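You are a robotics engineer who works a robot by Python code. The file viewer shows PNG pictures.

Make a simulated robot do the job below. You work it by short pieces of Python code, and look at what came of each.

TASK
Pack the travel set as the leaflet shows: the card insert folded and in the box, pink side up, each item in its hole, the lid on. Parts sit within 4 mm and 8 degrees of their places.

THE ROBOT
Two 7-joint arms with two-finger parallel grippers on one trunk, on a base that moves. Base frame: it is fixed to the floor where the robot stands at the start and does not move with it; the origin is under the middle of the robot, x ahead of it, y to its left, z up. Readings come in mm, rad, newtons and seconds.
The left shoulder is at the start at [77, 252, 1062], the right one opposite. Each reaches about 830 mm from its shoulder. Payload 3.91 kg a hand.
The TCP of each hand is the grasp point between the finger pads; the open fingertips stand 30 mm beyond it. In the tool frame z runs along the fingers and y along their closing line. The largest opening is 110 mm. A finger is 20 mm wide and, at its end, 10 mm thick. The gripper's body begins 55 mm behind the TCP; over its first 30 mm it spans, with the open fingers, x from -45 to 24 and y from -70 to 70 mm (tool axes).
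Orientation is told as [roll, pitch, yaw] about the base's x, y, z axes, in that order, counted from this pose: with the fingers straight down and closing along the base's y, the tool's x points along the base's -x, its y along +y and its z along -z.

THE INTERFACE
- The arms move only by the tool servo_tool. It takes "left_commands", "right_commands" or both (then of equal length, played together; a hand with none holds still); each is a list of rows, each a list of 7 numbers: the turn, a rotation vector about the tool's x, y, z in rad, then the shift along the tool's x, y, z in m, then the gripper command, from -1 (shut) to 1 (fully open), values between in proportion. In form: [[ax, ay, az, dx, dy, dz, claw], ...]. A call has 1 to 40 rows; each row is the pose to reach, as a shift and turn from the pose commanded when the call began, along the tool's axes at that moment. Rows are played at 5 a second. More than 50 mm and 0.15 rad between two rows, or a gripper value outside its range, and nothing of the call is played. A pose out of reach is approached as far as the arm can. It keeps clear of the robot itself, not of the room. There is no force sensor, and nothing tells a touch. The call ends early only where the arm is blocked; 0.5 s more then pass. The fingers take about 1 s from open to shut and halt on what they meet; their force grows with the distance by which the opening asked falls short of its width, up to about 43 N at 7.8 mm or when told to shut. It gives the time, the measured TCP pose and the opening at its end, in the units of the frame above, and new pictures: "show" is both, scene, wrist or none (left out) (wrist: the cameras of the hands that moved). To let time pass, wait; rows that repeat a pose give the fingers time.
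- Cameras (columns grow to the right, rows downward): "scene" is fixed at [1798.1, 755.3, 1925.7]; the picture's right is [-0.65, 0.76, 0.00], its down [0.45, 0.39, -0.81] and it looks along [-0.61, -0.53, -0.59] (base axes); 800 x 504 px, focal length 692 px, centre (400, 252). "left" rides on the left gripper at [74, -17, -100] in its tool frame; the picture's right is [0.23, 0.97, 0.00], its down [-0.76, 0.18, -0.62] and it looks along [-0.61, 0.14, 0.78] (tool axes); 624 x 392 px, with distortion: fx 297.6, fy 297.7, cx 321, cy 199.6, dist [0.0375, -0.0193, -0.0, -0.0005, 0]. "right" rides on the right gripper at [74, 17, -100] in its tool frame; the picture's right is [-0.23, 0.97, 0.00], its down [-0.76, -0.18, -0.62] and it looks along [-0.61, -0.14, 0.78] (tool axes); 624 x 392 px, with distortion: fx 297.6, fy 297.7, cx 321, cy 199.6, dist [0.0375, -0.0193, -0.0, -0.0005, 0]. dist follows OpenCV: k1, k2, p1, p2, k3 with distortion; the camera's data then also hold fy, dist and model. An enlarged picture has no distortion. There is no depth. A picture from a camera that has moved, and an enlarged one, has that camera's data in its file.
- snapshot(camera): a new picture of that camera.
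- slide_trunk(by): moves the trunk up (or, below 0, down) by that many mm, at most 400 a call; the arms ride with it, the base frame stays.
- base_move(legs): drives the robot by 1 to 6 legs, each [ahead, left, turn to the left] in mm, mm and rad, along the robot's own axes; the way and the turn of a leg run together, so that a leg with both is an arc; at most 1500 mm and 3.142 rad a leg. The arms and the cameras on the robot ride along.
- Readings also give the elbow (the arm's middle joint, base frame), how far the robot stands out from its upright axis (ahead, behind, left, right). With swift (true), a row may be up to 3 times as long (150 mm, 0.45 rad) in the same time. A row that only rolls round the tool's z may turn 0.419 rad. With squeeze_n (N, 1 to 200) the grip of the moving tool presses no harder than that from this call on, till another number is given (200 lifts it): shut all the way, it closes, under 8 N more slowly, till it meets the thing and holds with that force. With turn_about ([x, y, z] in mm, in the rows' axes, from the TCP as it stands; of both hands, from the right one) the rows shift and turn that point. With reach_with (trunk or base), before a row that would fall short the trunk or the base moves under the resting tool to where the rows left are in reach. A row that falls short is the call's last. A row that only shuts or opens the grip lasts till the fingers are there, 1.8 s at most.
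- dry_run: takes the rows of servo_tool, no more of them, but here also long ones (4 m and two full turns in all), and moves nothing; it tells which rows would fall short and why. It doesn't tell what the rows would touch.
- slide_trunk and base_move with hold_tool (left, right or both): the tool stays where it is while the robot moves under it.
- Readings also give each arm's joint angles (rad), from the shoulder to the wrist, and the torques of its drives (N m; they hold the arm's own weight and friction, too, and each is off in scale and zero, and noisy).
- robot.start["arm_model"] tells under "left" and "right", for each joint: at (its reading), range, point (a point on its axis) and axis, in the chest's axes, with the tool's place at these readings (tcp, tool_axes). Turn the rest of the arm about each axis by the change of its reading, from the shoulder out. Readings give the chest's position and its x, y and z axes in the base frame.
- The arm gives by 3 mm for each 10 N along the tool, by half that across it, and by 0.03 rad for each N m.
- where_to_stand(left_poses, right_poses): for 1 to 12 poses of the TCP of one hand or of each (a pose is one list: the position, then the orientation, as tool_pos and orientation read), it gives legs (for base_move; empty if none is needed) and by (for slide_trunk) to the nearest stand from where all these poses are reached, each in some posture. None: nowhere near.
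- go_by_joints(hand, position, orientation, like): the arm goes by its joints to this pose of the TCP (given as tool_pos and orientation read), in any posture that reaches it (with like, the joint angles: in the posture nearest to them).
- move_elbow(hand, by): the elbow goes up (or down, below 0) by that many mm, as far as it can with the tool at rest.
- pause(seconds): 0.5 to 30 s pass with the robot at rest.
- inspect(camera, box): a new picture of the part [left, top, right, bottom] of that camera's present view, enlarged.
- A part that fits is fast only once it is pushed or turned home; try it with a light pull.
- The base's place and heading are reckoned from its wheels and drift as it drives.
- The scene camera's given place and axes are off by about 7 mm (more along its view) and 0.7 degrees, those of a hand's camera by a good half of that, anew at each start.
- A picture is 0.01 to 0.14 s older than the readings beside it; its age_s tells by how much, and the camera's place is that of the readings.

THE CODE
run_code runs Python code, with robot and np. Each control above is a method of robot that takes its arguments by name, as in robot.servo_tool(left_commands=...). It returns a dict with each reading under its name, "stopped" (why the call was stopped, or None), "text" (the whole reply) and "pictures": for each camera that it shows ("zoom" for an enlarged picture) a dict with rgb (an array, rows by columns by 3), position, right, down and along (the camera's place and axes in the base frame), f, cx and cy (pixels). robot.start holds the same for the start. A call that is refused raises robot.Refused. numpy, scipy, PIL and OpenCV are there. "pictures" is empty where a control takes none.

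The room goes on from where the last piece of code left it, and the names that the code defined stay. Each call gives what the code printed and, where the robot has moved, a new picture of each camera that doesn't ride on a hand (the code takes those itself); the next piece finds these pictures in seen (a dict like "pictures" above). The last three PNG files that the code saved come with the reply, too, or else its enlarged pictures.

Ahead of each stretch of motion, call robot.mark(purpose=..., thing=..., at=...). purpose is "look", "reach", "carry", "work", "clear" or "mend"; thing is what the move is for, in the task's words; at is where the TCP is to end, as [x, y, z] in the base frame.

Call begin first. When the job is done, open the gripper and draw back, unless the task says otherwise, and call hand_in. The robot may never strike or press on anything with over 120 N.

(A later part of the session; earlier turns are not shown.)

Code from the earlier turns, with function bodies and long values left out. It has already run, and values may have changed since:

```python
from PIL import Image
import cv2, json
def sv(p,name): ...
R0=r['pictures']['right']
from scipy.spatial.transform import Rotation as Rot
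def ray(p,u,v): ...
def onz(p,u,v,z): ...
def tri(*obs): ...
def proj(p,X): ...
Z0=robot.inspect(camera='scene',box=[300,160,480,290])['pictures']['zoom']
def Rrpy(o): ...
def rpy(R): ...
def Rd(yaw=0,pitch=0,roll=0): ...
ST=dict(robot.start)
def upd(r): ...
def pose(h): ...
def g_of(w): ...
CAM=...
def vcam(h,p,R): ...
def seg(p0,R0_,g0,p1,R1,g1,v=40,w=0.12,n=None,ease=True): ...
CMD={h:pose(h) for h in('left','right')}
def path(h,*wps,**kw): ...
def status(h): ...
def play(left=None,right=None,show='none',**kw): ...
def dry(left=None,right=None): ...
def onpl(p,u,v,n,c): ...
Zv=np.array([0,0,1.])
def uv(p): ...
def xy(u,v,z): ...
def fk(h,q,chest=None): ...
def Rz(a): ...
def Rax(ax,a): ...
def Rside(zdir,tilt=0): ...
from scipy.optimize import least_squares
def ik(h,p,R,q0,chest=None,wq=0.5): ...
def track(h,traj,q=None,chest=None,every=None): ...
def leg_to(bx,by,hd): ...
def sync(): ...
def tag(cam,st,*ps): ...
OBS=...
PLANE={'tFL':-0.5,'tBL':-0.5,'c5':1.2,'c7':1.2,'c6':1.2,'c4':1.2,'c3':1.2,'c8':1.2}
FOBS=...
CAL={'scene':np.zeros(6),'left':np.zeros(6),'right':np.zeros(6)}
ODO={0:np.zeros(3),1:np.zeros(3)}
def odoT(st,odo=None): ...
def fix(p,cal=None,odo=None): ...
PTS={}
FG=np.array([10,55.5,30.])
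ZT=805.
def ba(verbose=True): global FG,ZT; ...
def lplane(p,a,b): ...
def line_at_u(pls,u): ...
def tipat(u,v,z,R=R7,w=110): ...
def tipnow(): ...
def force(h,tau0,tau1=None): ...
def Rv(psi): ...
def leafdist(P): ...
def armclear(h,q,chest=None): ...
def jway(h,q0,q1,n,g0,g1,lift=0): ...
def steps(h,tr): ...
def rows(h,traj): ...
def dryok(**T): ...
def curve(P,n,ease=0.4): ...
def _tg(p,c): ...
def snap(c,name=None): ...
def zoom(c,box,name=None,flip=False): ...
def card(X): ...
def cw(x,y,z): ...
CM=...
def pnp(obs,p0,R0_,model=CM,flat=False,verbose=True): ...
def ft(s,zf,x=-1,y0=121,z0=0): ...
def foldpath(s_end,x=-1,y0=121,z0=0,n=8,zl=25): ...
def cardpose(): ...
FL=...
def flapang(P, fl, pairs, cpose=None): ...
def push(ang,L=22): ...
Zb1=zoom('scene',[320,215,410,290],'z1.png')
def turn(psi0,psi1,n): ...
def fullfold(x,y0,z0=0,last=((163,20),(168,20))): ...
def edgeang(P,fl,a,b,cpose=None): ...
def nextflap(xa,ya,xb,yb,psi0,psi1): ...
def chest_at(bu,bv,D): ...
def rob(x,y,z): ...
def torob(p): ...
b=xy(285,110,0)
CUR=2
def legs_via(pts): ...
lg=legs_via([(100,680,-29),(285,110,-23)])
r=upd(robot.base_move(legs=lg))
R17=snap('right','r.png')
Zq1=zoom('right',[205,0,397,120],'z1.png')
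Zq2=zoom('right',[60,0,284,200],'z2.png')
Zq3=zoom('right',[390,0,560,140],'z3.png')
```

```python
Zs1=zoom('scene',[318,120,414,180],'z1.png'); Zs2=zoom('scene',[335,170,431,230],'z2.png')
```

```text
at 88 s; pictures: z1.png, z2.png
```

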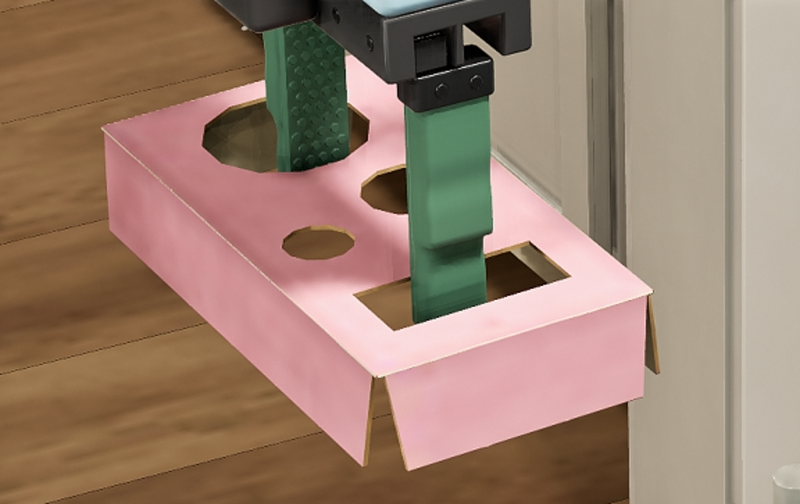

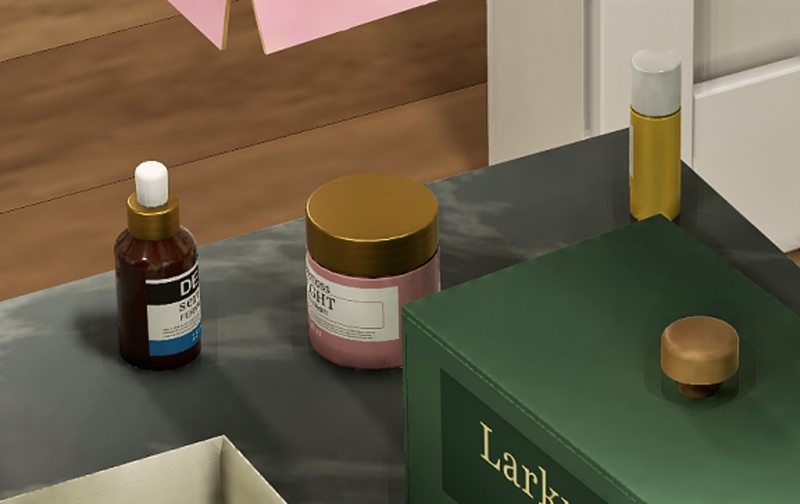

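```python
pr,Rr=pose('right')
o=[(Zq2,'p4',139,269),(Zq3,'p1',476,90),(Zq3,'r1',302,245),(Zq3,'r4',115,287),(Zq2,'mid',558,293),(R17,'small',345,210),(R17,'r3',409,208)]
cp,cR=pnp(o,*cardpose()); print('tcp in card',cR.T@(pr-cp),np.degrees(Rot.from_matrix(cR.T@Rr@np.diag([1,-1,-1])).as_rotvec()))
CinR=(Rr.T@(cp-pr),Rr.T@cR)
OBS['b_NR']=[(Zq1,64,100,1.5),(Zb1,379,47,2)]
OBS['bottle']=[(Zs2,151,165,3),(R0,234,262,1.5),(Zq2,179,54,2)]
OBS['k_p1']=[(Zq3,476,90,1.5),(Zs1,653,291,2)]; OBS['k_r1']=[(Zq3,302,245,1.5),(Zs1,531,241,2)]; OBS['k_c8']=[(Zq3,324,19,2),(Zs1,660,373,3)]
PLANE['b_NR']=46.3
import inspect as _i
KOBS=[(Zs1,u,v,3,cp+cR@np.r_[CM[n],0],2) for n,u,v in[('p1',653,291),('p2',377,376),('p3',102,127),('r1',531,241),('r2',393,330),('r3',353,294),('small',318,243)]]
def ba(verbose=True,show=None):
    global FG,ZT
    names=list(OBS); sts=[s for s in ODO if s!=CUR]
    x0=np.r_[CAL['scene'],CAL['left'],CAL['right'],FG,ZT,np.concatenate([ODO[s] for s in sts]),np.concatenate([PTS[n] if n in PTS else tri(*[(fix(o[0]),o[1],o[2]) for o in OBS[n]])[0] for n in names])]
    def un(x):
        cal=dict(scene=x[:6],left=x[6:12],right=x[12:18]); odo={s:x[22+3*i:25+3*i] for i,s in enumerate(sts)}; odo[CUR]=np.zeros(3)
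        P=x[22+3*len(sts):].reshape(-1,3); return cal,odo,x[18:21],x[21],dict(zip(names,P))
    def f(x,rep=False):
        cal,odo,fg,zt_,P=un(x); r=[]; cache={}
        def F(p):
            if id(p) not in cache: cache[id(p)]=fix(p,cal,odo)
            return cache[id(p)]
        for n in names:
            es=[]
            for p,u,v,s in OBS[n]:
                q=F(p); e=proj(q,P[n])[0]-(u,v); mm=np.linalg.norm(P[n]-q['position'])/q['f']
                s2=np.hypot(s,(0.8/mm if p['cam']!='scene' else 0)); r+=list(e/s2); es.append((e*mm).round(1).tolist())
            if n in PLANE: r.append((P[n][2]-zt_-PLANE[n])/0.5)
            if rep and (show is None or n in show): print(n,uv(P[n]),es)
        for p,u,v,s,tp,tR,st,sx,sy in FOBS:
            R,t=odoT(st,odo); X=R@(tp+tR@(fg*[sx,sy,1]))+t; q=F(p); e=proj(q,X)[0]-(u,v); mm=np.linalg.norm(X-q['position'])/q['f']
            r+=list(e/np.hypot(s,(0.4 if p['cam']!='scene' else 0.9)/mm))
        for p,u,v,s,X,st in KOBS:
            R,t=odoT(st,odo); X=R@X+t; q=F(p); e=proj(q,X)[0]-(u,v); mm=np.linalg.norm(X-q['position'])/q['f']; r+=list(e/np.hypot(s,1.5/mm))
            if rep: print('known',(e*mm).round(1),end=' ')
        r+=list(cal['scene']/[20,20,20,1,1,1])+list(cal['left']/[3,3,5,.4,.4,.4])+list(cal['right']/[3,3,5,.4,.4,.4])+list((fg-[10,55.5,30])/[.7,1,1])
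        for s in sts: r+=list(odo[s]/[25,25,1.5])
        return np.array(r)
    s=least_squares(f,x0,loss='soft_l1',x_scale='jac',max_nfev=40); cal,odo,FG,ZT,P=un(s.x); CAL.update(cal); ODO.update(odo); PTS.update(P)
    if verbose: f(s.x,True)
    print('\ncost',round(s.cost,1),{k:v.round(2).tolist() for k,v in CAL.items()},ODO,FG,'ZT',ZT)
ba(show=['b_NR','bottle','k_p1','k_r1','k_c8','jar','tube','knob','lidc'])
cpz=(cp,cR)
print('L+',flapang(Zq3,'L+',[(1,(476,88),(324,19))]),flapang(Zq2,'L+',[(-1,(139,268),(219,190))]),flapang(Zs1,'L+',[(1,(653,291),(660,373))]))
print('L-',flapang(Zs1,'L-',[(1,(102,127),(109,229)),(-1,(377,376),(363,466))]))
print('E-',flapang(Zs1,'E-',[(1,(377,376),(408,471)),(-1,(653,291),(644,396))]))
F=fix(Zb1); rim=[onz(F,*p,ZT+46.3) for p in[(163,110),(379,47),(592,279),(365,351)]]; print([uv(p) for p in rim],uv(np.mean(rim,0)))
```

```text
res [0.0, -0.4, -0.2, -0.5, -0.1, 0.3, 0.4, -0.0, 0.1, 1.1, -0.2, -0.0, 0.0, -0.2]
tcp in card [ 0.6 -5.4 13.3] [-0.1  1.6 -0.1]
knob [583.9 -62.5 900. ] [[0.6, 3.1], [1.9, 6.7], [-0.5, -0.6]]
tube [ 469.9 -290.9  867.1] [[-0.6, -0.4], [0.6, -0.6]]
jar [ 602.1 -264.1  854.2] [[0.5, 0.4], [-0.5, 0.5]]
bottle [ 675.  -293.4  878.2] [[0.6, 0.8], [-0.9, 2.8], [-0.8, 0.7]]
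lidc [ 538.7 -167.5  883.6] [[-1.9, -0.7], [1.1, -1.0]]
b_NR [ 709.9 -170.2  845.3] [[0.0, -0.2], [-0.2, 0.1]]
k_p1 [ 706.5   30.5 1149.8] [[0.2, -0.5], [-0.5, 0.0]]
k_r1 [ 731.     6.6 1161.2] [[-0.4, 15.2], [1.4, 0.1]]
k_c8 [ 700.5   23.8 1118.5] [[0.1, -0.2], [-0.3, 0.0]]
known [-1.2 -0.8] known [-1.2 -1.3] known [ 0.5 -0.8] known [10.8 10. ] known [-0.4 -0.6] known [-0.6 -0.7] known [ 0.2 -1. ] 
cost 49.4 {'scene': [-17.99, -5.13, 12.38, 0.75, 0.62, 0.73], 'left': [2.29, -0.89, 6.99, -0.38, -0.35, -0.29], 'right': [-3.19, -2.01, -8.83, 0.28, 0.32, -0.14]} {0: array([-9.9, -0.4, -0.5]), 1: array([-0.4, -1.7,  0.2]), 2: array([0., 0., 0.])} [ 9.8 56.  29.5] ZT 798.9843967461183
L+ [((81.5, 1.6), [10.0, -2.0])] [((82.5, 0.6), [-6.0, 1.0])] [((82.0, 0.0), [4.0, 3.0])]
L- [((83.5, 0.1), [-2.0, 3.0]), ((83.0, 0.2), [4.0, 4.0])]
E- [((84.0, 0.1), [4.0, 4.0]), ((84.0, 0.1), [4.0, 3.0])]
[array([ 809.4, -171.6,  845.3]), array([ 709.7, -170.2,  845.3]), array([711.7,  21.2, 845.3]), array([810.9,  19.6, 845.3])] [760.4 -75.3 845.3]
at 88 s; pictures: none, as the robot has not moved
```

```python
OBS['k_r1']=[(Zq3,302,245,1.5),(Zs1,571,274,2)]; OBS['k_r4']=[(Zq3,115,287,1.5),(Zs1,531,241,2)]; PTS.pop('k_r1')
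KOBS=[(Zs1,u,v,3,cp+cR@np.r_[CM[n],0],2) for n,u,v in[('p1',653,291),('p2',377,376),('p3',102,127),('r1',571,274),('r2',393,330),('r3',353,294),('small',318,243)]]
ba(show=['b_NR','k_r1','k_r4'])
def boxfit():
    F=fix(Zb1); rim=[onz(F,*p,ZT+46.3) for p in[(163,110),(379,47),(592,279),(365,351)]]
    c=np.mean(rim,0); y=(rim[2]+rim[3]-rim[0]-rim[1]); y/=np.linalg.norm(y); return c,np.c_[np.cross(y,Zv),y,Zv]
Bc,BR=boxfit(); print(uv(Bc),uv(BR[:,1]*100))
ANG={'L+':82,'L-':83.3,'E-':84,'E+':84}
def tips():
    o={}
    for fl,(c,d,hd,hb,ht) in FL.items():
        c=np.r_[c,0.];d=np.r_[d,0.];t=np.cross(d,Zv);th=np.radians(ANG[fl]); e=c+d*(0.6+31.2*np.cos(th))-Zv*(0.6+31.2*np.sin(th)); o[fl]=np.array([e+t*ht,e-t*ht])
    return o
def cardtgt(x,y,z,al,be):
    # x,y: middle of the flap tips in the box frame; z: their height over the rim
    R=Rax((0,1,0),al)@Rax((1,0,0),be)@Rz(180); c=np.array([x,y,z])-R@np.array([0,0,-31.6]); return c,R
def toolfor(c,R):
    cp_,cR_=Bc+BR@c,BR@R; Rt=cR_@CinR[1].T; return cp_-Rt@CinR[0],Rt
def showtips(c,R):
    return {k:(c+v@R.T).round(1).tolist() for k,v in tips().items()}
for a in[(-3,2,23,10,3.5),(-3,2,6,10,3.5),(4.5,-4.5,5,10,3.5),(4.5,-4,-14,6,2)]:
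    print(a,showtips(*cardtgt(*a)))
p,R=toolfor(*cardtgt(-3,2,23,10,3.5)); print(uv(p),uv(p-190*R[:,2]))
tr=path('right',(p,R)); print(dryok(right=tr))
```

```text
b_NR [ 710.2 -170.5  845.4] [[-0.1, -0.1], [-0.1, 0.2]]
k_r1 [ 722.1   10.2 1150.4] [[-0.1, 0.3], [0.2, 0.0]]
k_r4 [ 722.1  -15.4 1149.7] [[0.2, -0.5], [-0.3, -0.1]]
known [-0.6 -0.5] known [-0.6 -1. ] known [ 1.2 -0.6] known [-0.3  0.7] known [ 0.2 -0.3] known [ 0.  -0.5] known [ 0.8 -0.8] 
cost 20.1 {'scene': [-18.1, -4.94, 12.2, 0.76, 0.61, 0.68], 'left': [2.29, -0.91, 6.9, -0.39, -0.35, -0.29], 'right': [-3.06, -2.28, -8.93, 0.2, 0.29, -0.16]} {0: array([-10.3,  -0.9,  -0.5]), 1: array([-0.7, -2.2,  0.3]), 2: array([0., 0., 0.])} [ 9.8 56.  29.5] ZT 799.059463160994
[760.6 -75.8 845.4] [  0.8 100.    0. ]
(-3, 2, 23, 10, 3.5) {'E+': [[-41.8, -91.4, 24.0], [33.8, -91.4, 10.7]], 'E-': [[35.8, 95.4, 21.9], [-39.8, 95.4, 35.3]], 'L+': [[-50.8, 85.7, 36.7], [-52.6, -81.7, 26.6]], 'L-': [[44.1, -81.7, 9.5], [45.9, 85.7, 19.6]]}
(-3, 2, 6, 10, 3.5) {'E+': [[-41.8, -91.4, 7.0], [33.8, -91.4, -6.3]], 'E-': [[35.8, 95.4, 4.9], [-39.8, 95.4, 18.3]], 'L+': [[-50.8, 85.7, 19.7], [-52.6, -81.7, 9.6]], 'L-': [[44.1, -81.7, -7.5], [45.9, 85.7, 2.6]]}
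(4.5, -4.5, 5, 10, 3.5) {'E+': [[-34.3, -97.9, 6.0], [41.3, -97.9, -7.3]], 'E-': [[43.3, 88.9, 3.9], [-32.3, 88.9, 17.3]], 'L+': [[-43.3, 79.2, 18.7], [-45.1, -88.2, 8.6]], 'L-': [[51.6, -88.2, -8.5], [53.4, 79.2, 1.6]]}
(4.5, -4, -14, 6, 2) {'E+': [[-34.0, -97.5, -13.3], [42.3, -97.5, -21.3]], 'E-': [[43.0, 89.5, -14.8], [-33.4, 89.5, -6.8]], 'L+': [[-44.4, 79.8, -5.8], [-45.0, -87.9, -11.6]], 'L-': [[52.7, -87.8, -22.0], [53.3, 79.8, -16.2]]}
[764.9 -71.2 912.9] [ 792.3  -83.4 1100.5]
(True, 'every row is in reach')
at 88 s; pictures: scene
```

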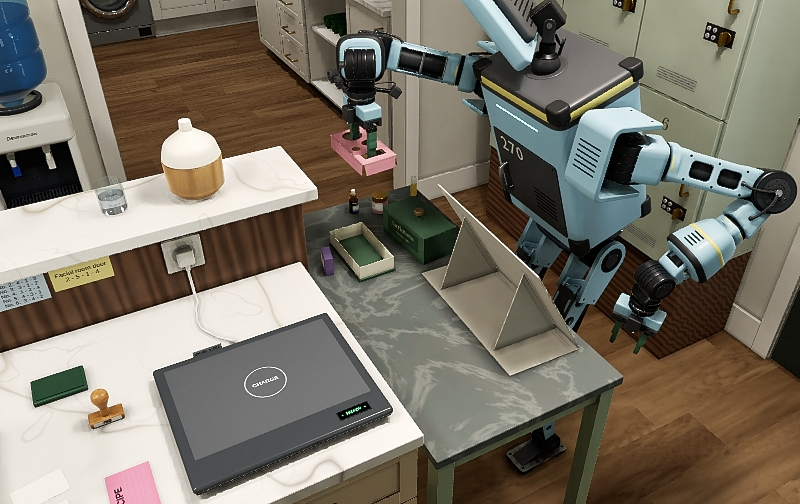

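```python
robot.mark(purpose='carry',thing='card insert',at=toolfor(*cardtgt(0,0,-40,0,0))[0].tolist())
r=play(right=tr); print(uv(ST['right_elbow']))
R18=snap('right','r.png'); Zs3=zoom('scene',[318,210,414,286],'z1.png')
def overlay(P,pts,name,lines=(),scale=1):
    im=np.ascontiguousarray(P['rgb'].copy()); q=fix(P)
    if scale!=1: im=cv2.resize(im,None,fx=scale,fy=scale,interpolation=cv2.INTER_CUBIC)
    for L,col in lines:
        L=np.array(L); S=np.concatenate([np.linspace(L[i],L[i+1],12) for i in range(len(L)-1)]); px=(proj(q,S)+0.5)*scale-0.5
        cv2.polylines(im,[np.round(px*16).astype(np.int32)],False,col,1,cv2.LINE_AA,4)
    for X in pts:
        u,v=(proj(q,X)[0]+0.5)*scale-0.5; cv2.drawMarker(im,(int(round(u)),int(round(v))),(255,0,0),cv2.MARKER_CROSS,9,1)
    Image.fromarray(im).save(name)
def rect(c,R,a,b): return [c+R@np.array([sx*a,sy*b,0]) for sx,sy in((1,1),(1,-1),(-1,-1),(-1,1),(1,1))]
def cardlines():
    cp,cR=cardpose(); return [(rect(cp,cR,44.5,89.7),(0,0,255))]+[([cp+cR@p for p in v],(0,255,255)) for v in tips().values()]
overlay(R18,[],'r.png',[(rect(Bc,BR,49.6,95.6),(255,0,0))]+cardlines(),2); overlay(Zs3,[],'z1.png',[(rect(Bc,BR,49.6,95.6),(255,0,0))]+cardlines())
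```

```text
right: [ 690.7 -339.7  914.5] rpy [  3.7   8.3 -21.5] w 75.6 err [2.1 0.9 1.6] [ 0.  -0.1  0.2]
[ 594.3 -312.5 1156. ]
at 90 s; pictures: scene, r.png, z1.png
```

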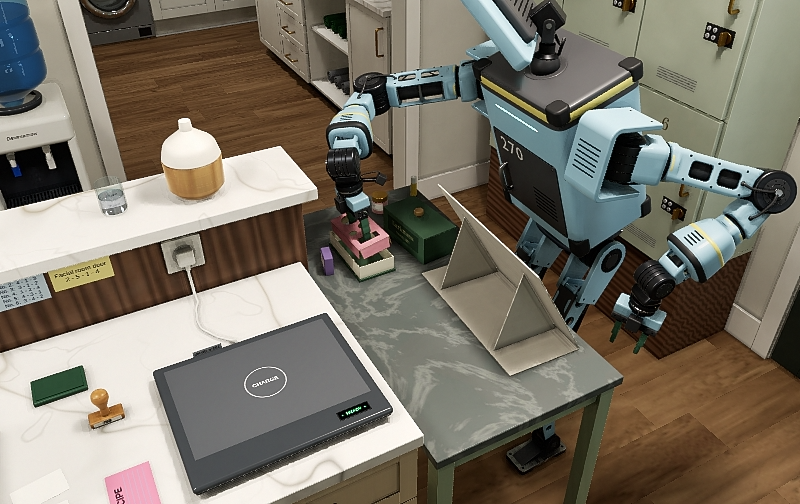

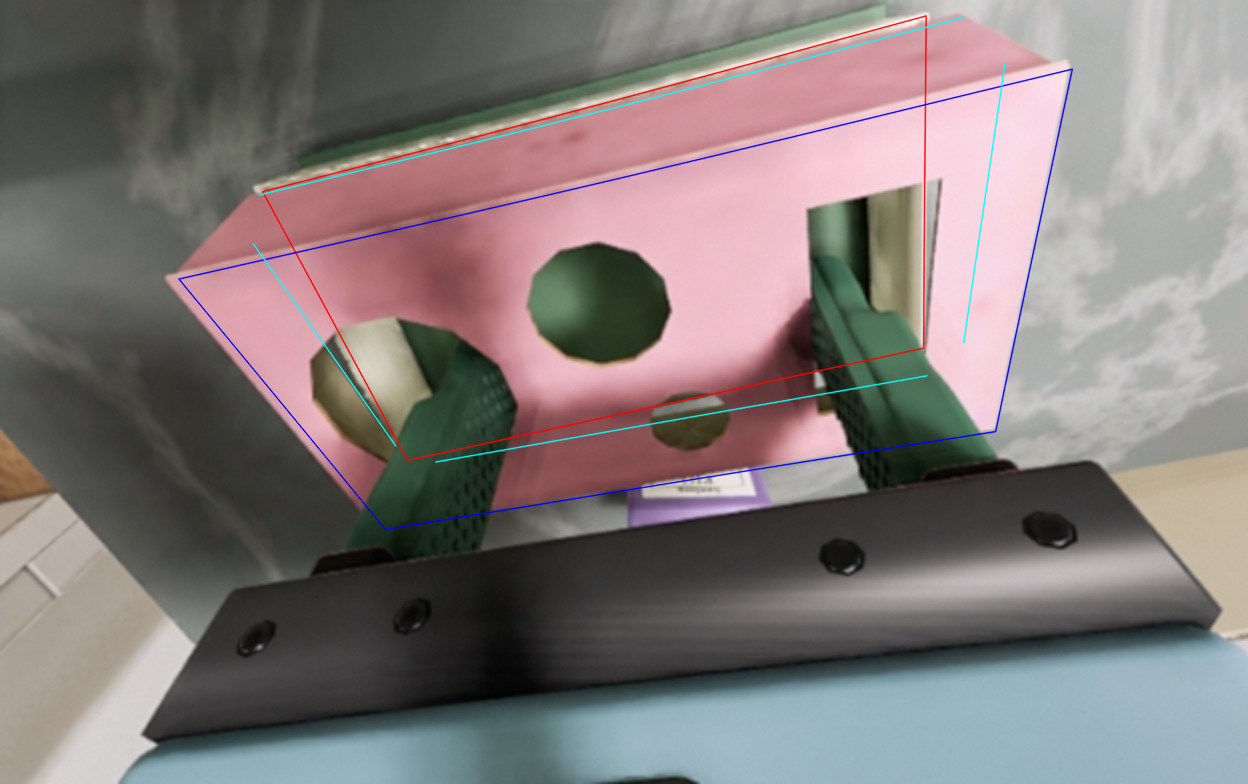

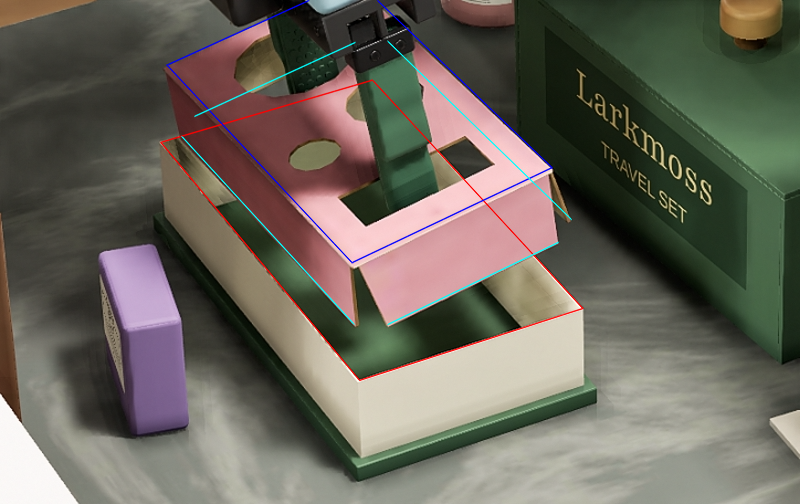

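```python
robot.mark(purpose='carry',thing='card insert',at=toolfor(*cardtgt(0,0,-40,0,0))[0].tolist())
tr=path('right',toolfor(*cardtgt(-4,2,5,10,3.5))+(None,dict(n=3)),toolfor(*cardtgt(2.5,-3.5,4,10,3.5))+(None,dict(n=2)))
r=play(right=tr)
R19=snap('right'); Zs4=zoom('scene',[318,215,414,291])
overlay(R19,[],'r.png',[(rect(Bc,BR,49.6,95.6),(255,0,0))],2); overlay(Zs4,[],'z1.png',[(rect(Bc,BR,49.6,95.6),(255,0,0))])
```

```text
right: [ 692.6 -348.5  896.4] rpy [  3.7   8.3 -21.5] w 75.6 err [ 0.9 -0.8  2.5] [ 0.1 -0.2  0.2]
at 92 s; pictures: scene, r.png, z1.png
```

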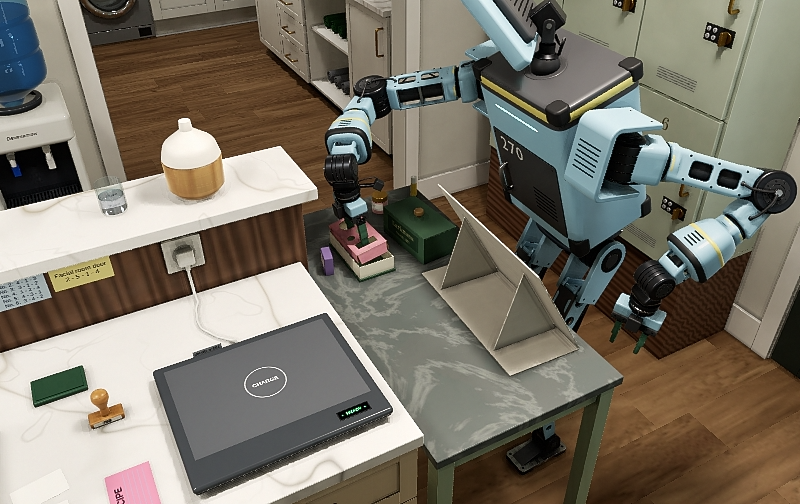

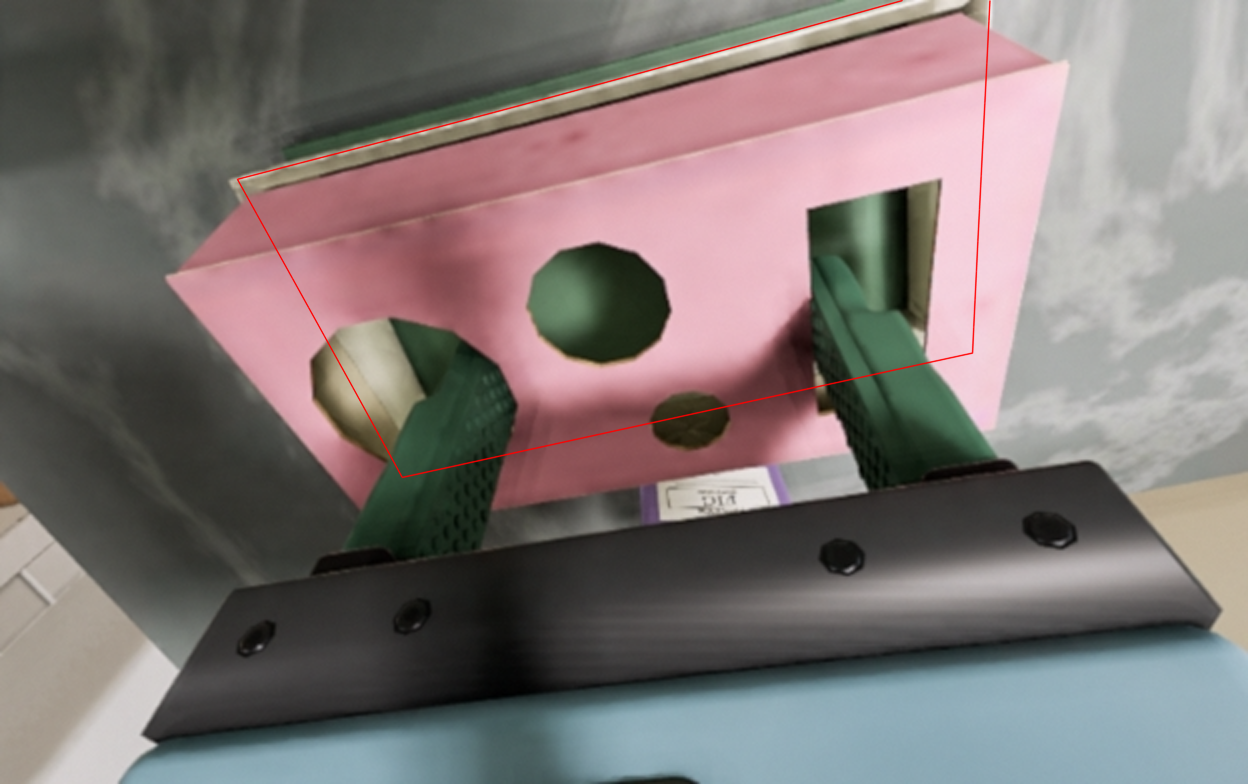

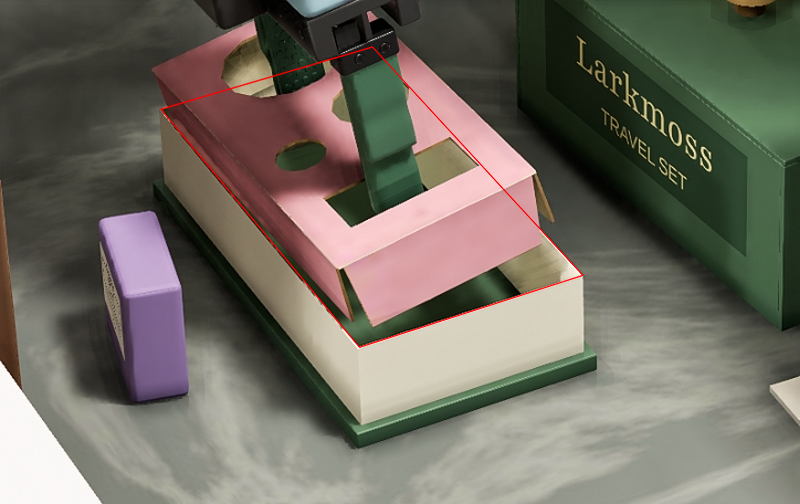

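```python
t0r=np.array(ST['right_joint torques'])
tr=path('right',toolfor(*cardtgt(2.5,-3.5,-12,6,2))+(None,dict(n=3,ease=False)),toolfor(*cardtgt(-0.3,-0.3,-29,0,0))+(None,dict(n=4,ease=False)))
r=play(right=tr); print(force('right',t0r))
R20=snap('right'); Zs5=zoom('scene',[318,215,414,291])
overlay(R20,[],'r.png',[],2); overlay(Zs5,[],'z1.png',[(rect(Bc,BR,49.6,95.6),(255,0,0))])
```

```text
right: [ 685.  -339.1  864.2] rpy [ -0.5  -1.9 -21.4] w 75.7 err [ 1.  -0.8  3. ] [-0.7 -0.   0.2]
[ 1.5 -2.8  6.4]
at 94 s; pictures: scene, r.png, z1.png
```

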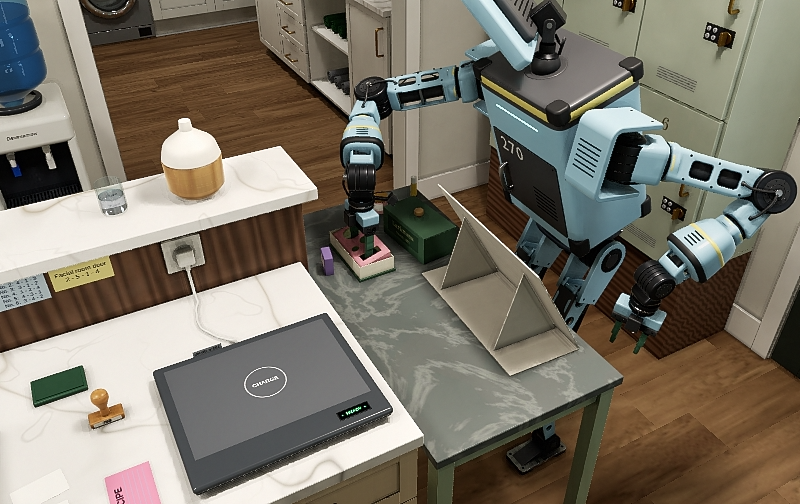

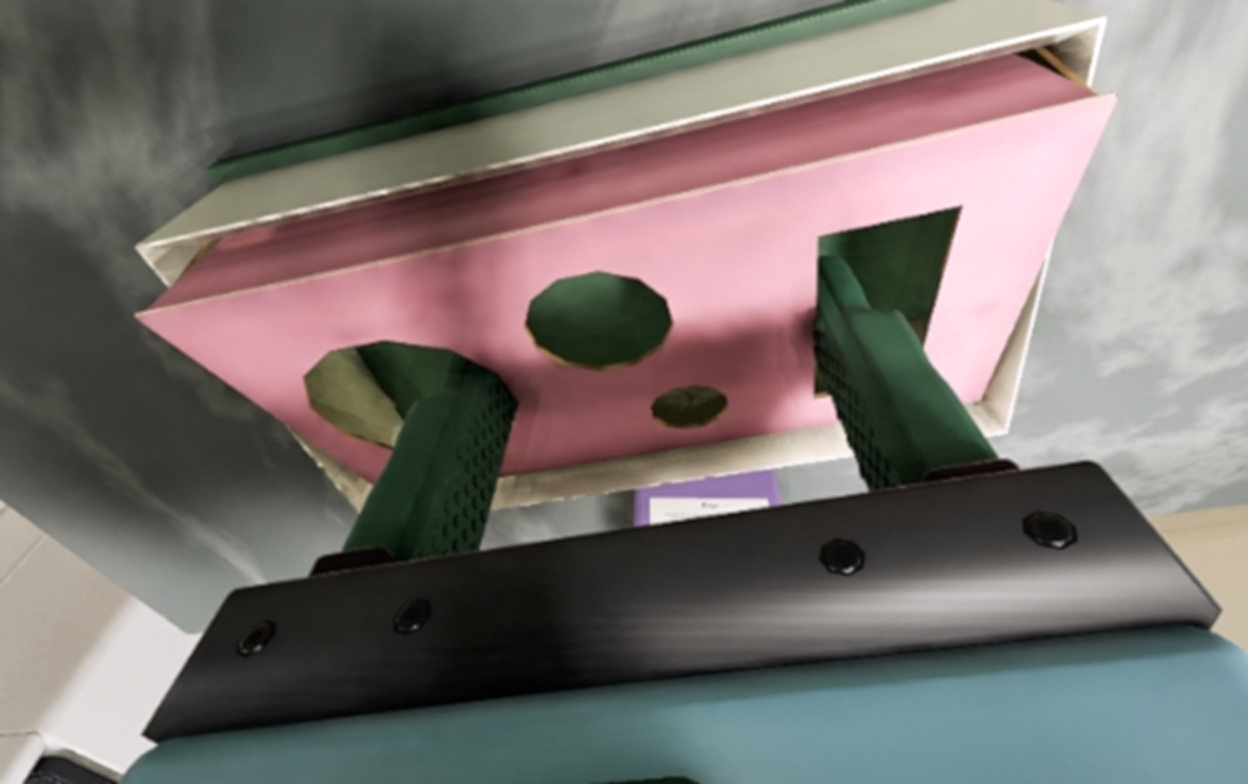

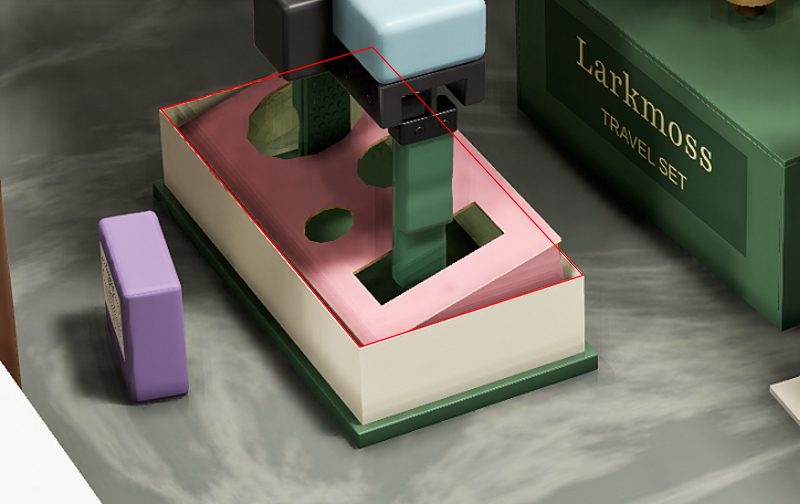

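```python
Zq4=zoom('right',[440,0,600,100],'z1.png'); Zq5=zoom('right',[55,90,215,190],'z2.png'); Zq6=zoom('right',[250,30,410,130],'z3.png')
```

```text
at 94 s; pictures: z1.png, z2.png, z3.png
```

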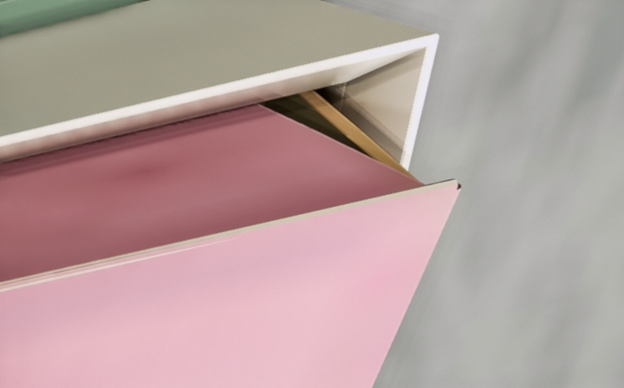

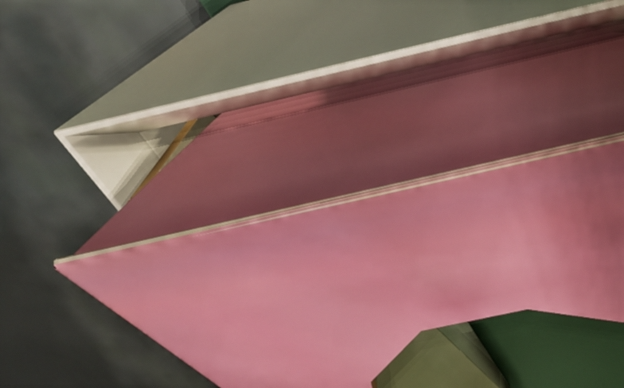

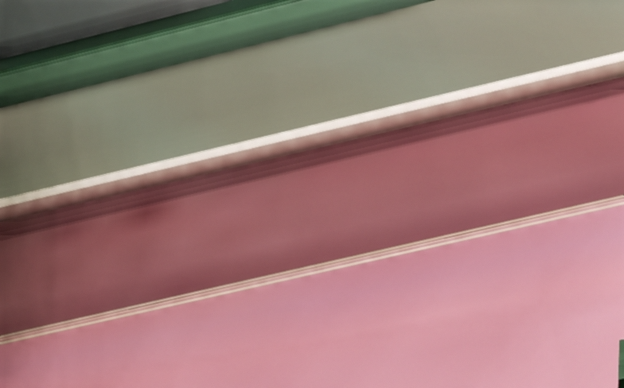

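```python
def box(X): return BR.T@(np.array(X)-Bc)
# box rim from the hand camera
BM=dict(NR=(-49.6,-95.6),NL=(-49.6,95.6),FL=(49.6,95.6),FR=(49.6,-95.6))
for n,P,px in[('NL',Zq4,(439,34)),('NR',Zq5,(54,131)),('FL',R20,(505,217))]: print(n,box(onz(fix(P),*px,Bc[2])))
F=fix(Zs5); print([box(onz(F,*p,Bc[2])) for p in[(160,110),(360,347),(584,276)]])
o=[(Zq5,'p4',54,265),(Zq4,'p1',459,187),(R20,'r1',481,103),(R20,'r4',409,118),(R20,'r3',408,198),(R20,'mid',299.5,159.5),(R20,'small',344.5,203),
   (Zs5,'p1',561,240),(Zs5,'r1',504,233),(Zs5,'r4',475,201),(Zs5,'r2',381,305),(Zs5,'r3',351,273),(Zs5,'small',328,224)]
cp2,cR2=pnp(o,*cardpose()); pr,Rr=pose('right')
print('card in box',box(cp2),np.degrees(Rot.from_matrix(BR.T@cR2@Rz(180)).as_rotvec()),'tcp in card',cR2.T@(pr-cp2),'tcp in box',box(pr))
print(showtips(box(cp2),BR.T@cR2))
print('L+',flapang(Zq4,'L+',[(1,(459,184),(258,102))],(cp2,cR2)),flapang(Zq5,'L+',[(-1,(54,263),(217,114))],(cp2,cR2)))
for X in[onpl(fix(Zq4),347,86,BR[:,1],(Bc+BR[:,1]*y)@BR[:,1]) for y in(91,92,93)]: print('bevel foot',box(X))
for X in[onpl(fix(Zq4),258,102,BR[:,1],(Bc+BR[:,1]*y)@BR[:,1]) for y in(82,84,86)]: print('flap corner',box(X))
```

```text
NL [-49.7  96.5   0. ]
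NR [-49.9 -98.1   0. ]
FL [52.  97.2  0. ]
[array([ 50.1, -94.8,   0. ]), array([49.4, 95.9,  0. ]), array([-49.8,  96.6,   0. ])]
res [0.8, -0.0, -0.8, 0.3, -0.0, -0.4, 0.9, -0.4, -0.9, -0.5, 1.2, 1.0, 0.2, -0.6, -0.6, -0.2, -0.4, 0.3, -0.4, -0.0, -0.1, -0.1, 0.7, -0.9, 0.9, -1.5]
card in box [0.3 0.3 5.8] [-1.  16.1 -0.3] tcp in card [ 3.6 -4.1 12.6] tcp in box [ 0.4  4.7 18.8]
{'E+': [[-45.5, -93.5, -12.2], [28.2, -94.0, -33.6]], 'E-': [[28.6, 93.1, -36.9], [-45.2, 93.6, -15.6]], 'L+': [[-55.8, 84.0, -12.2], [-56.1, -83.7, -9.2]], 'L-': [[38.2, -84.4, -36.6], [38.5, 83.4, -39.6]]}
L+ [((102.0, 5.3), [7.0, -5.0])] [((101.0, 4.0), [-6.0, -2.0])]
bevel foot [-46.2  91.   -2.9]
bevel foot [-45.7  92.   -4.7]
bevel foot [-45.1  93.   -6.6]
flap corner [-47.3  82.   -0.6]
flap corner [-46.1  84.   -4.7]
flap corner [-44.9  86.   -8.8]
at 94 s; pictures: none, as the robot has not moved
```

```python
print(t0r,ST['right_joint torques'],ST['right_joint angles'])
q=np.array(ST['right_joint angles']); p,R,pts=fk('right',q)
for i in range(7):
    dq=np.zeros(7); dq[i]=1e-4; p2,R2_,_=fk('right',q+dq); print(i+1,(BR.T@Rot.from_matrix(R2_@R.T).as_rotvec()/1e-4).round(2).tolist(),box(pts[i]))
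Zs6=zoom('scene',[345,240,405,280],'z1.png'); Zq7=zoom('right',[130,150,290,250],'z2.png'); Zq8=zoom('right',[390,90,550,230],'z3.png')
```

```text
[18.8  1.4  8.   1.6  0.1 -0.1  0. ] [14.87, 1.08, 6.7, 2.85, 0.62, 0.29, 0.09] [1.662, 0.641, -1.721, 1.702, 1.309, -1.306, 1.086]
1 [-0.03, -1.0, 0.0] [-441.1   12.4  362.3]
2 [-0.23, 0.01, -0.97] [-442.9  -57.6  362.3]
3 [0.76, -0.62, -0.18] [-366.6 -119.3  344.1]
4 [0.32, 0.11, 0.94] [-171.5 -240.   293.2]
5 [0.46, 0.85, -0.25] [-101.7 -171.5  261.7]
6 [0.88, -0.46, 0.03] [ -6.2   6.6 208.5]
7 [0.03, -0.01, -1.0] [ -4.5   6.1 153.5]
at 94 s; pictures: z1.png, z2.png, z3.png
```

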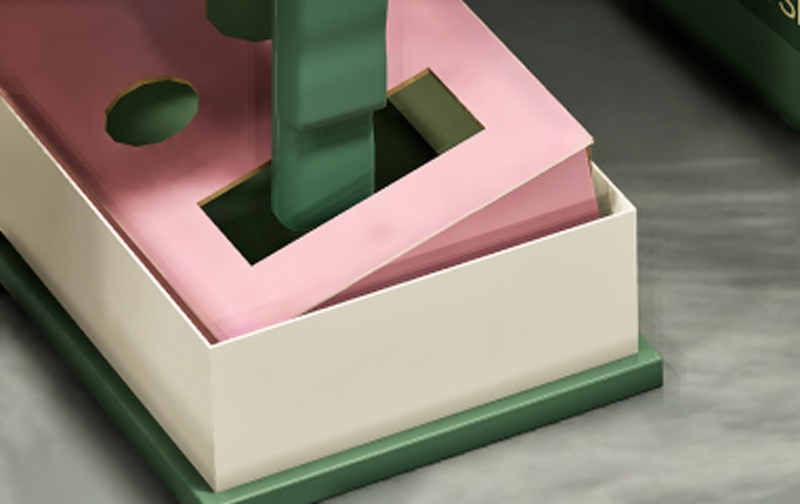

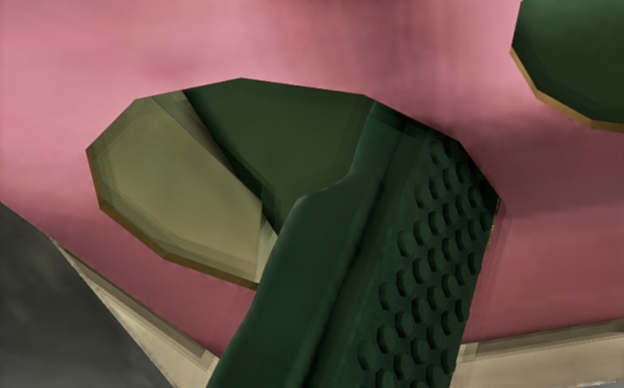

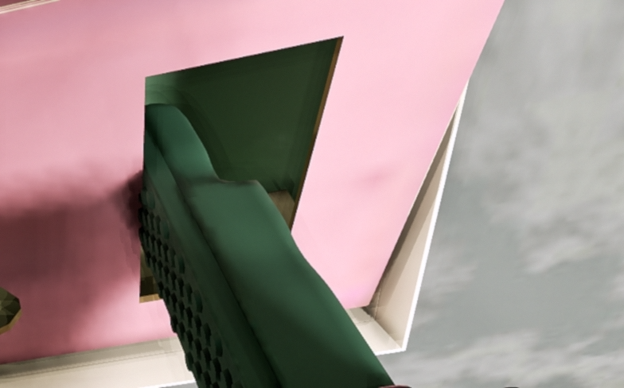

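```python
CinR=(Rr.T@(cp2-pr),Rr.T@cR2)
ANG['L+']=101; print(showtips(box(cp2),BR.T@cR2)['L+']); ANG['L+']=82
a=(4.6,0,-14.2,4,0); print(showtips(*cardtgt(*a)),cardtgt(*a)[0])
p,R=toolfor(*cardtgt(*a)); print(box(p),box(CMD['right'][0]),np.degrees(rpy(R)),'camera',uv(p+R@CAM['right'][0]))
p,R=toolfor(*cardtgt(0,0,-40,0,0)); print('camera at end',uv(p+R@CAM['right'][0]))
F=fix(Z0); print('lid top',[uv(onz(F,*px,ZT+84)) for px in[(497,139),(375,181),(531,306),(657,261)]])
```

```text
[[-45.8, 84.0, -14.8], [-46.1, -83.8, -11.8]]
{'E+': [[-33.7, -93.6, -11.6], [42.9, -93.6, -16.9]], 'E-': [[42.9, 93.6, -16.9], [-33.7, 93.6, -11.6]], 'L+': [[-44.7, 83.9, -10.6], [-44.7, -83.9, -10.6]], 'L-': [[53.2, -83.9, -17.6], [53.2, 83.9, -17.6]]} [ 6.8  0.  17.3]
[ 4.1  4.1 30.1] [-0.9  5.1 15.9] [  0.5 -14.1 -21.3] camera [668.6 -55.  954.6]
camera at end [655.7 -54.9 921.7]
lid top [array([ 537.4, -167.2,  883.1]), array([ 645.3, -159.5,  883.1]), array([628.5,  36. , 883.1]), array([523.1,  31.4, 883.1])]
at 94 s; pictures: none, as the robot has not moved
```

```python
a=(4.4,0,-15.2,4,0)
robot.mark(purpose='mend',thing='card insert',at=toolfor(*cardtgt(*a))[0].tolist())
r=play(right=path('right',toolfor(*cardtgt(*a)),n=6)); print(ST['right_joint torques'],force('right',t0r))
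R21=snap('right'); Zs7=zoom('scene',[318,215,414,291])
overlay(R21,[],'r.png',cardlines()[:1],2); overlay(Zs7,[],'z1.png',[(rect(Bc,BR,49.6,95.6),(255,0,0))]+cardlines()[:1])
```

```text
right: [ 687.7 -342.2  877.5] rpy [  0.7 -14.2 -21.1] w 76.1 err [-0.4 -1.3  3. ] [ 0.2 -0.1  0.3]
[16.56, 1.12, 8.05, 2.54, -0.18, -0.04, 0.09] [-1.2 -0.3  2.2]
at 95 s; pictures: scene, r.png, z1.png
```

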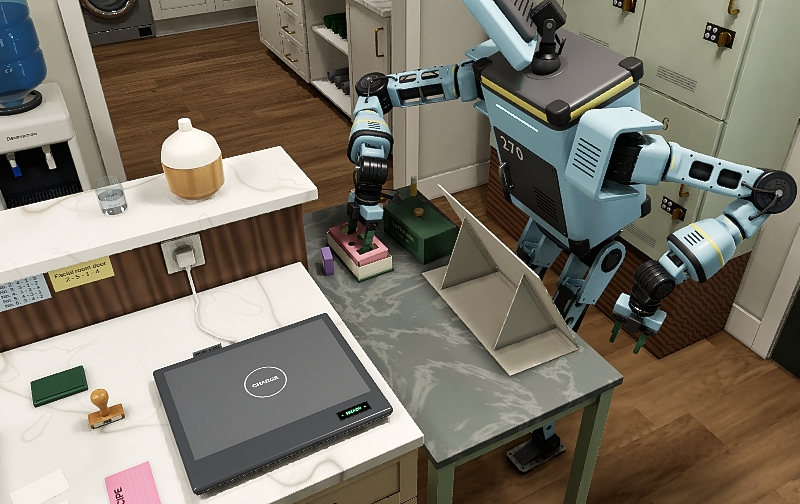

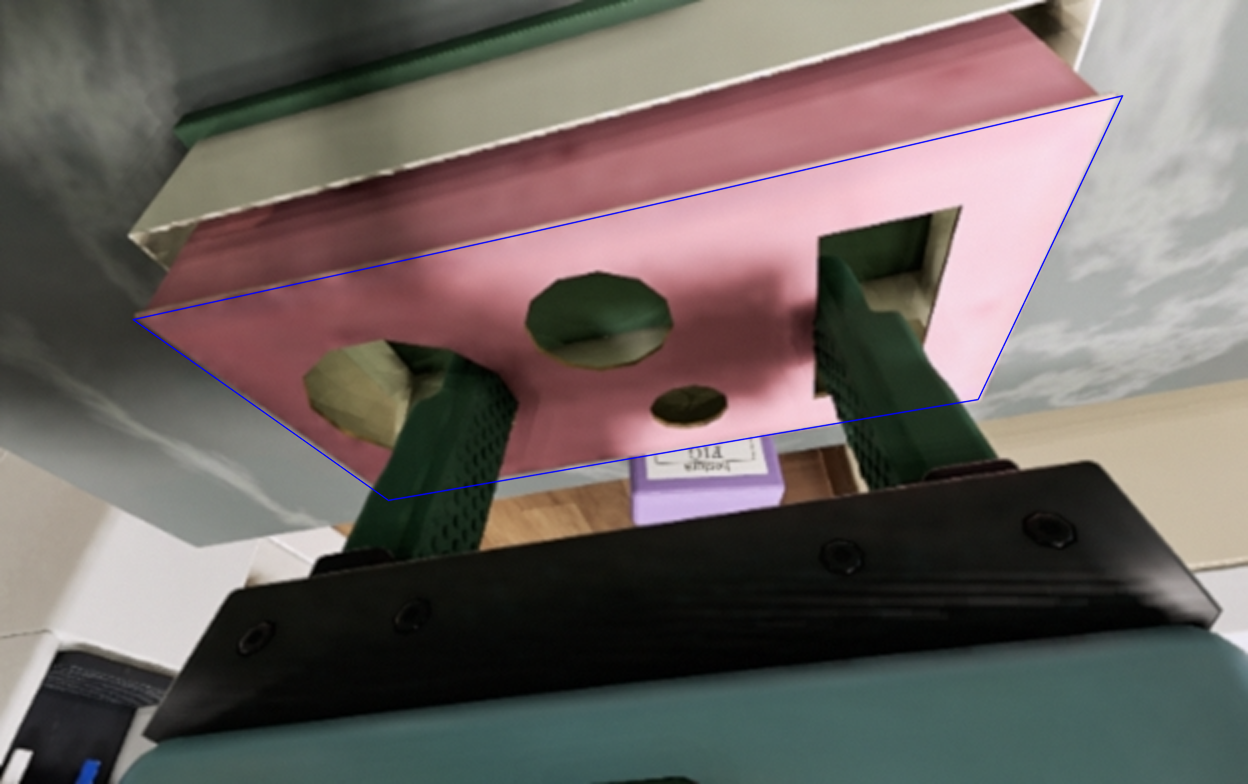

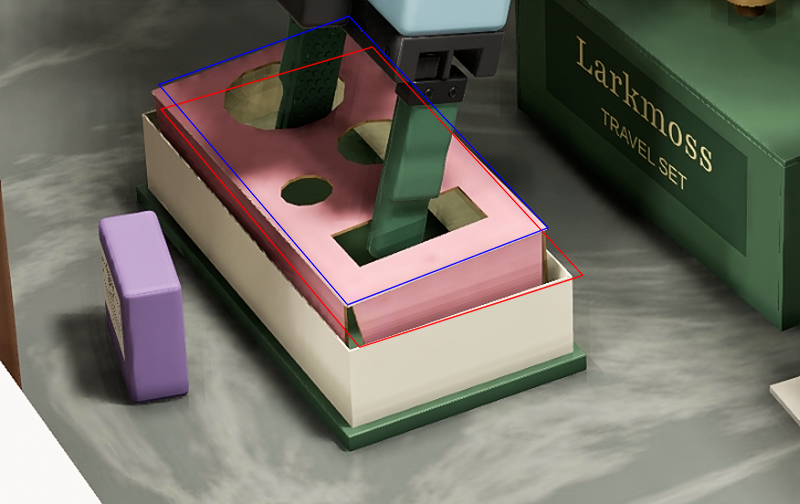

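```python
Zs8=zoom('scene',[322,218,406,286],'z1.png'); Zq9=zoom('right',[440,0,600,100],'z2.png'); Zq10=zoom('right',[50,80,210,180],'z3.png')
```

```text
at 95 s; pictures: z1.png, z2.png, z3.png
```

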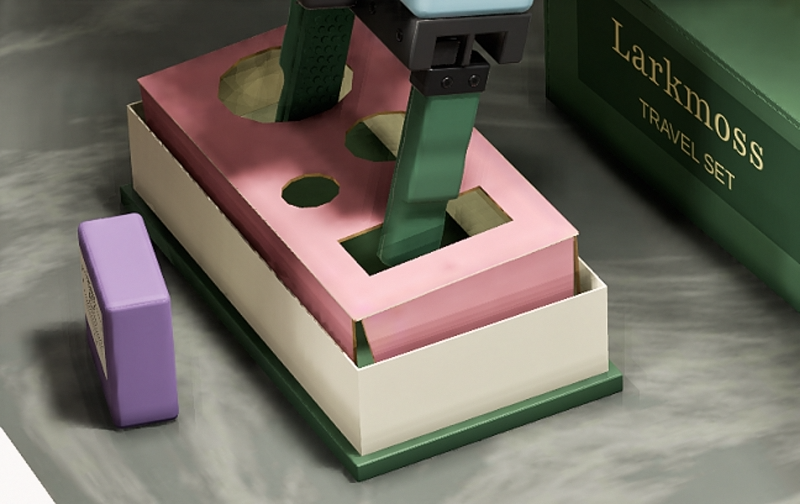

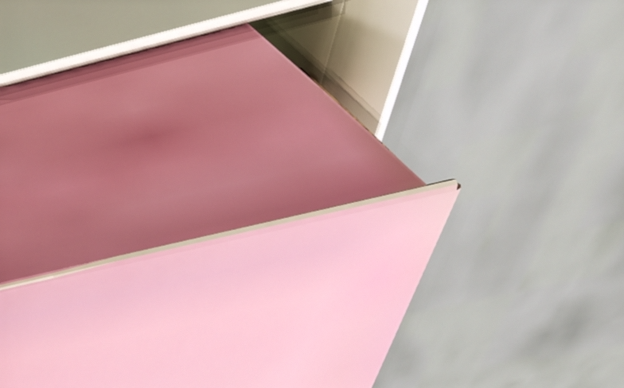

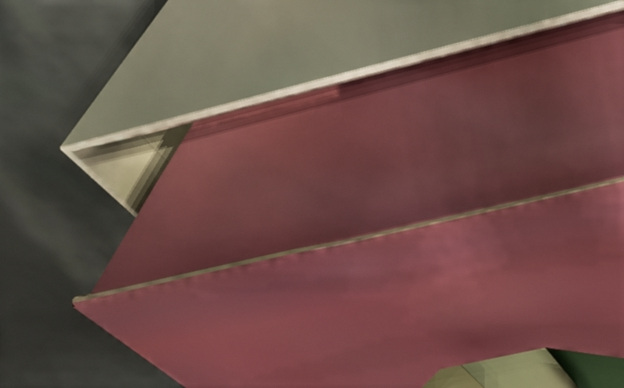

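```python
Bc0,BR0=Bc.copy(),BR.copy()
BM=dict(NR=(-49.6,-95.6),NL=(-49.6,95.6),FL=(49.6,95.6),FR=(49.6,-95.6))
F=fix(Zs8); print([box(onz(F,*p,Bc[2])) for p in[(127,105),(358,369),(607,286)]],[box(onz(F,*p,ZT)) for p in[(358,481),(622,390)]],box(onz(fix(Zq10),60,148,Bc[2])))
def fitbox(obs,z):
    P=np.array([onz(fix(p),u,v,z)[:2] for p,n,u,v in obs]); M=np.array([BM[n] for p,n,u,v in obs]); a=M-M.mean(0); b=P-P.mean(0)
    th=np.arctan2((a[:,0]*b[:,1]-a[:,1]*b[:,0]).sum(),(a*b).sum()); R=Rz(np.degrees(th)); c=np.r_[P.mean(0)-R[:2,:2]@M.mean(0),z]
    print('box',uv(c),round(np.degrees(th)+21,2),'res',(b-a@R[:2,:2].T).round(1).tolist()); return c,R
Bc,BR=fitbox([(Zs8,'FR',127,105),(Zs8,'FL',358,369),(Zs8,'NL',607,286)],Bc[2])
o=[(Zs8,'p3',137,79),(Zs8,'p2',356,320),(Zs8,'p1',579,234),(Zs8,'r1',513,219),(Zs8,'r4',481,185),(Zs8,'r2',370,276),(Zs8,'r3',337,242),(Zs8,'small',310,191)]
cp3,cR3=cardpose(); print('by arm',box(cp3),np.degrees(Rot.from_matrix(BR.T@cR3@Rz(180)).as_rotvec()))
print([ (proj(F,cp3+cR3@np.r_[CM[n],0])[0]-(u,v)).round().tolist() for p,n,u,v in o])
print(showtips(box(cp3),BR.T@cR3))
def sideang(P,fl,sd,a,b,cpose):
    q=fix(P); cp,cR=cpose; c,o,hd,hb,ht=FL[fl]; c=np.r_[c,0.];o=np.r_[o,0.]; t=np.cross(o,Zv); d=np.array(b,float)-a; best=[]
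    for th in np.arange(60,125,0.5):
        A=proj(q,cp+cR@(c+t*sd*hb))[0]; B=proj(q,cp+cR@(c+t*sd*ht+31.2*(o*np.cos(np.radians(th))-Zv*np.sin(np.radians(th)))))[0]; e=B-A
        best.append((abs(np.arctan2(e[0]*d[1]-e[1]*d[0],e@d)),th))
    return min(best)[1]
print('now',sideang(Zq9,'L+',1,(426,185),(247,24),(cp3,cR3)),sideang(Zq10,'L+',-1,(91,294),(192,124),(cp3,cR3)))
print('jammed',sideang(Zq4,'L+',1,(424,185),(258,102),(cp2,cR2)),sideang(Zq5,'L+',-1,(75,256),(217,114),(cp2,cR2)))
print('free',sideang(Zq3,'L+',1,(450,88),(324,19),cpz),sideang(Zq2,'L+',-1,(152,264),(219,190),cpz))
```

```text
[array([ 57.8, -95.7,   0. ]), array([54. , 95.7,  0. ]), array([-45.7,  94.2,   0. ])] [array([ 57.4,  98.8, -46.3]), array([-49.8,  96.9, -46.3])] [-42.4 -98.3   0. ]
box [766.7 -76.6 845.4] 0.64 res [[0.1, -0.3], [0.1, -0.1], [-0.2, 0.4]]
by arm [ 0.7 -0.5 19.3] [ 0.2  3.9 -0.9]
[[8.0, -7.0], [-0.0, -2.0], [1.0, -2.0], [2.0, 1.0], [1.0, -1.0], [2.0, -2.0], [3.0, -4.0], [5.0, -5.0]]
{'E+': [[-41.2, -93.3, -9.9], [35.4, -94.4, -15.2]], 'E-': [[38.2, 92.7, -14.5], [-38.4, 93.8, -9.3]], 'L+': [[-49.6, 84.3, -8.4], [-52.1, -83.5, -9.0]], 'L-': [[45.8, -84.9, -15.9], [48.4, 82.8, -15.2]]}
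now 86.0 87.5
jammed 99.0 100.0
free 81.0 81.0
at 95 s; pictures: none, as the robot has not moved
```

```python
def cmdcard():
    p,R=CMD['right']; return box(p+R@CinR[0]),BR.T@R@CinR[1]
c0,Rc0=cmdcard(); piv=c0+Rc0@np.array([49.4,0,-31.5])   # natural tip of the near flap
def inc(dx,dz,dal,dy=0):
    Q=Rax((0,1,0),dal); return piv+np.array([dx,dy,dz])+Q@(c0-piv),Q@Rc0
print(piv,showtips(*inc(6,-6,-2.5)))
robot.mark(purpose='mend',thing='card insert',at=toolfor(*inc(6.5,-7.5,-2.5))[0].tolist())
tr=path('right',toolfor(*inc(6,0,0.6))+(None,dict(n=3,ease=False)),toolfor(*inc(6.5,-7.5,-2.5))+(None,dict(n=3,ease=False)))
t0r=np.array(ST['right_joint torques'])
r=play(right=tr); print(ST['right_joint torques'],force('right',t0r))
R22=snap('right'); Zs9=zoom('scene',[322,218,406,286]); Zq11=zoom('right',[440,0,600,100],'z2.png')
overlay(R22,[],'r.png',cardlines()[:1],2); overlay(Zs9,[],'z1.png',[(rect(Bc,BR,49.6,95.6),(255,0,0))])
```

```text
[-51.    1.8 -11.7] {'E+': [[-35.8, -92.0, -18.2], [41.0, -93.5, -20.2]], 'E-': [[44.6, 93.6, -20.0], [-32.1, 95.1, -18.0]], 'L+': [[-43.4, 85.7, -17.6], [-46.6, -82.1, -17.7]], 'L-': [[51.5, -84.0, -20.4], [54.8, 83.8, -20.2]]}
right: [ 693.  -342.3  869.6] rpy [  0.4 -16.4 -21.1] w 76.1 err [0.6 0.2 0.5] [-0.   0.2  0.1]
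[16.61, 1.69, 7.84, 2.43, -0.24, -0.06, 0.11] [-0.3  0.3  0.3]
at 97 s; pictures: scene, z2.png, r.png, z1.png
```

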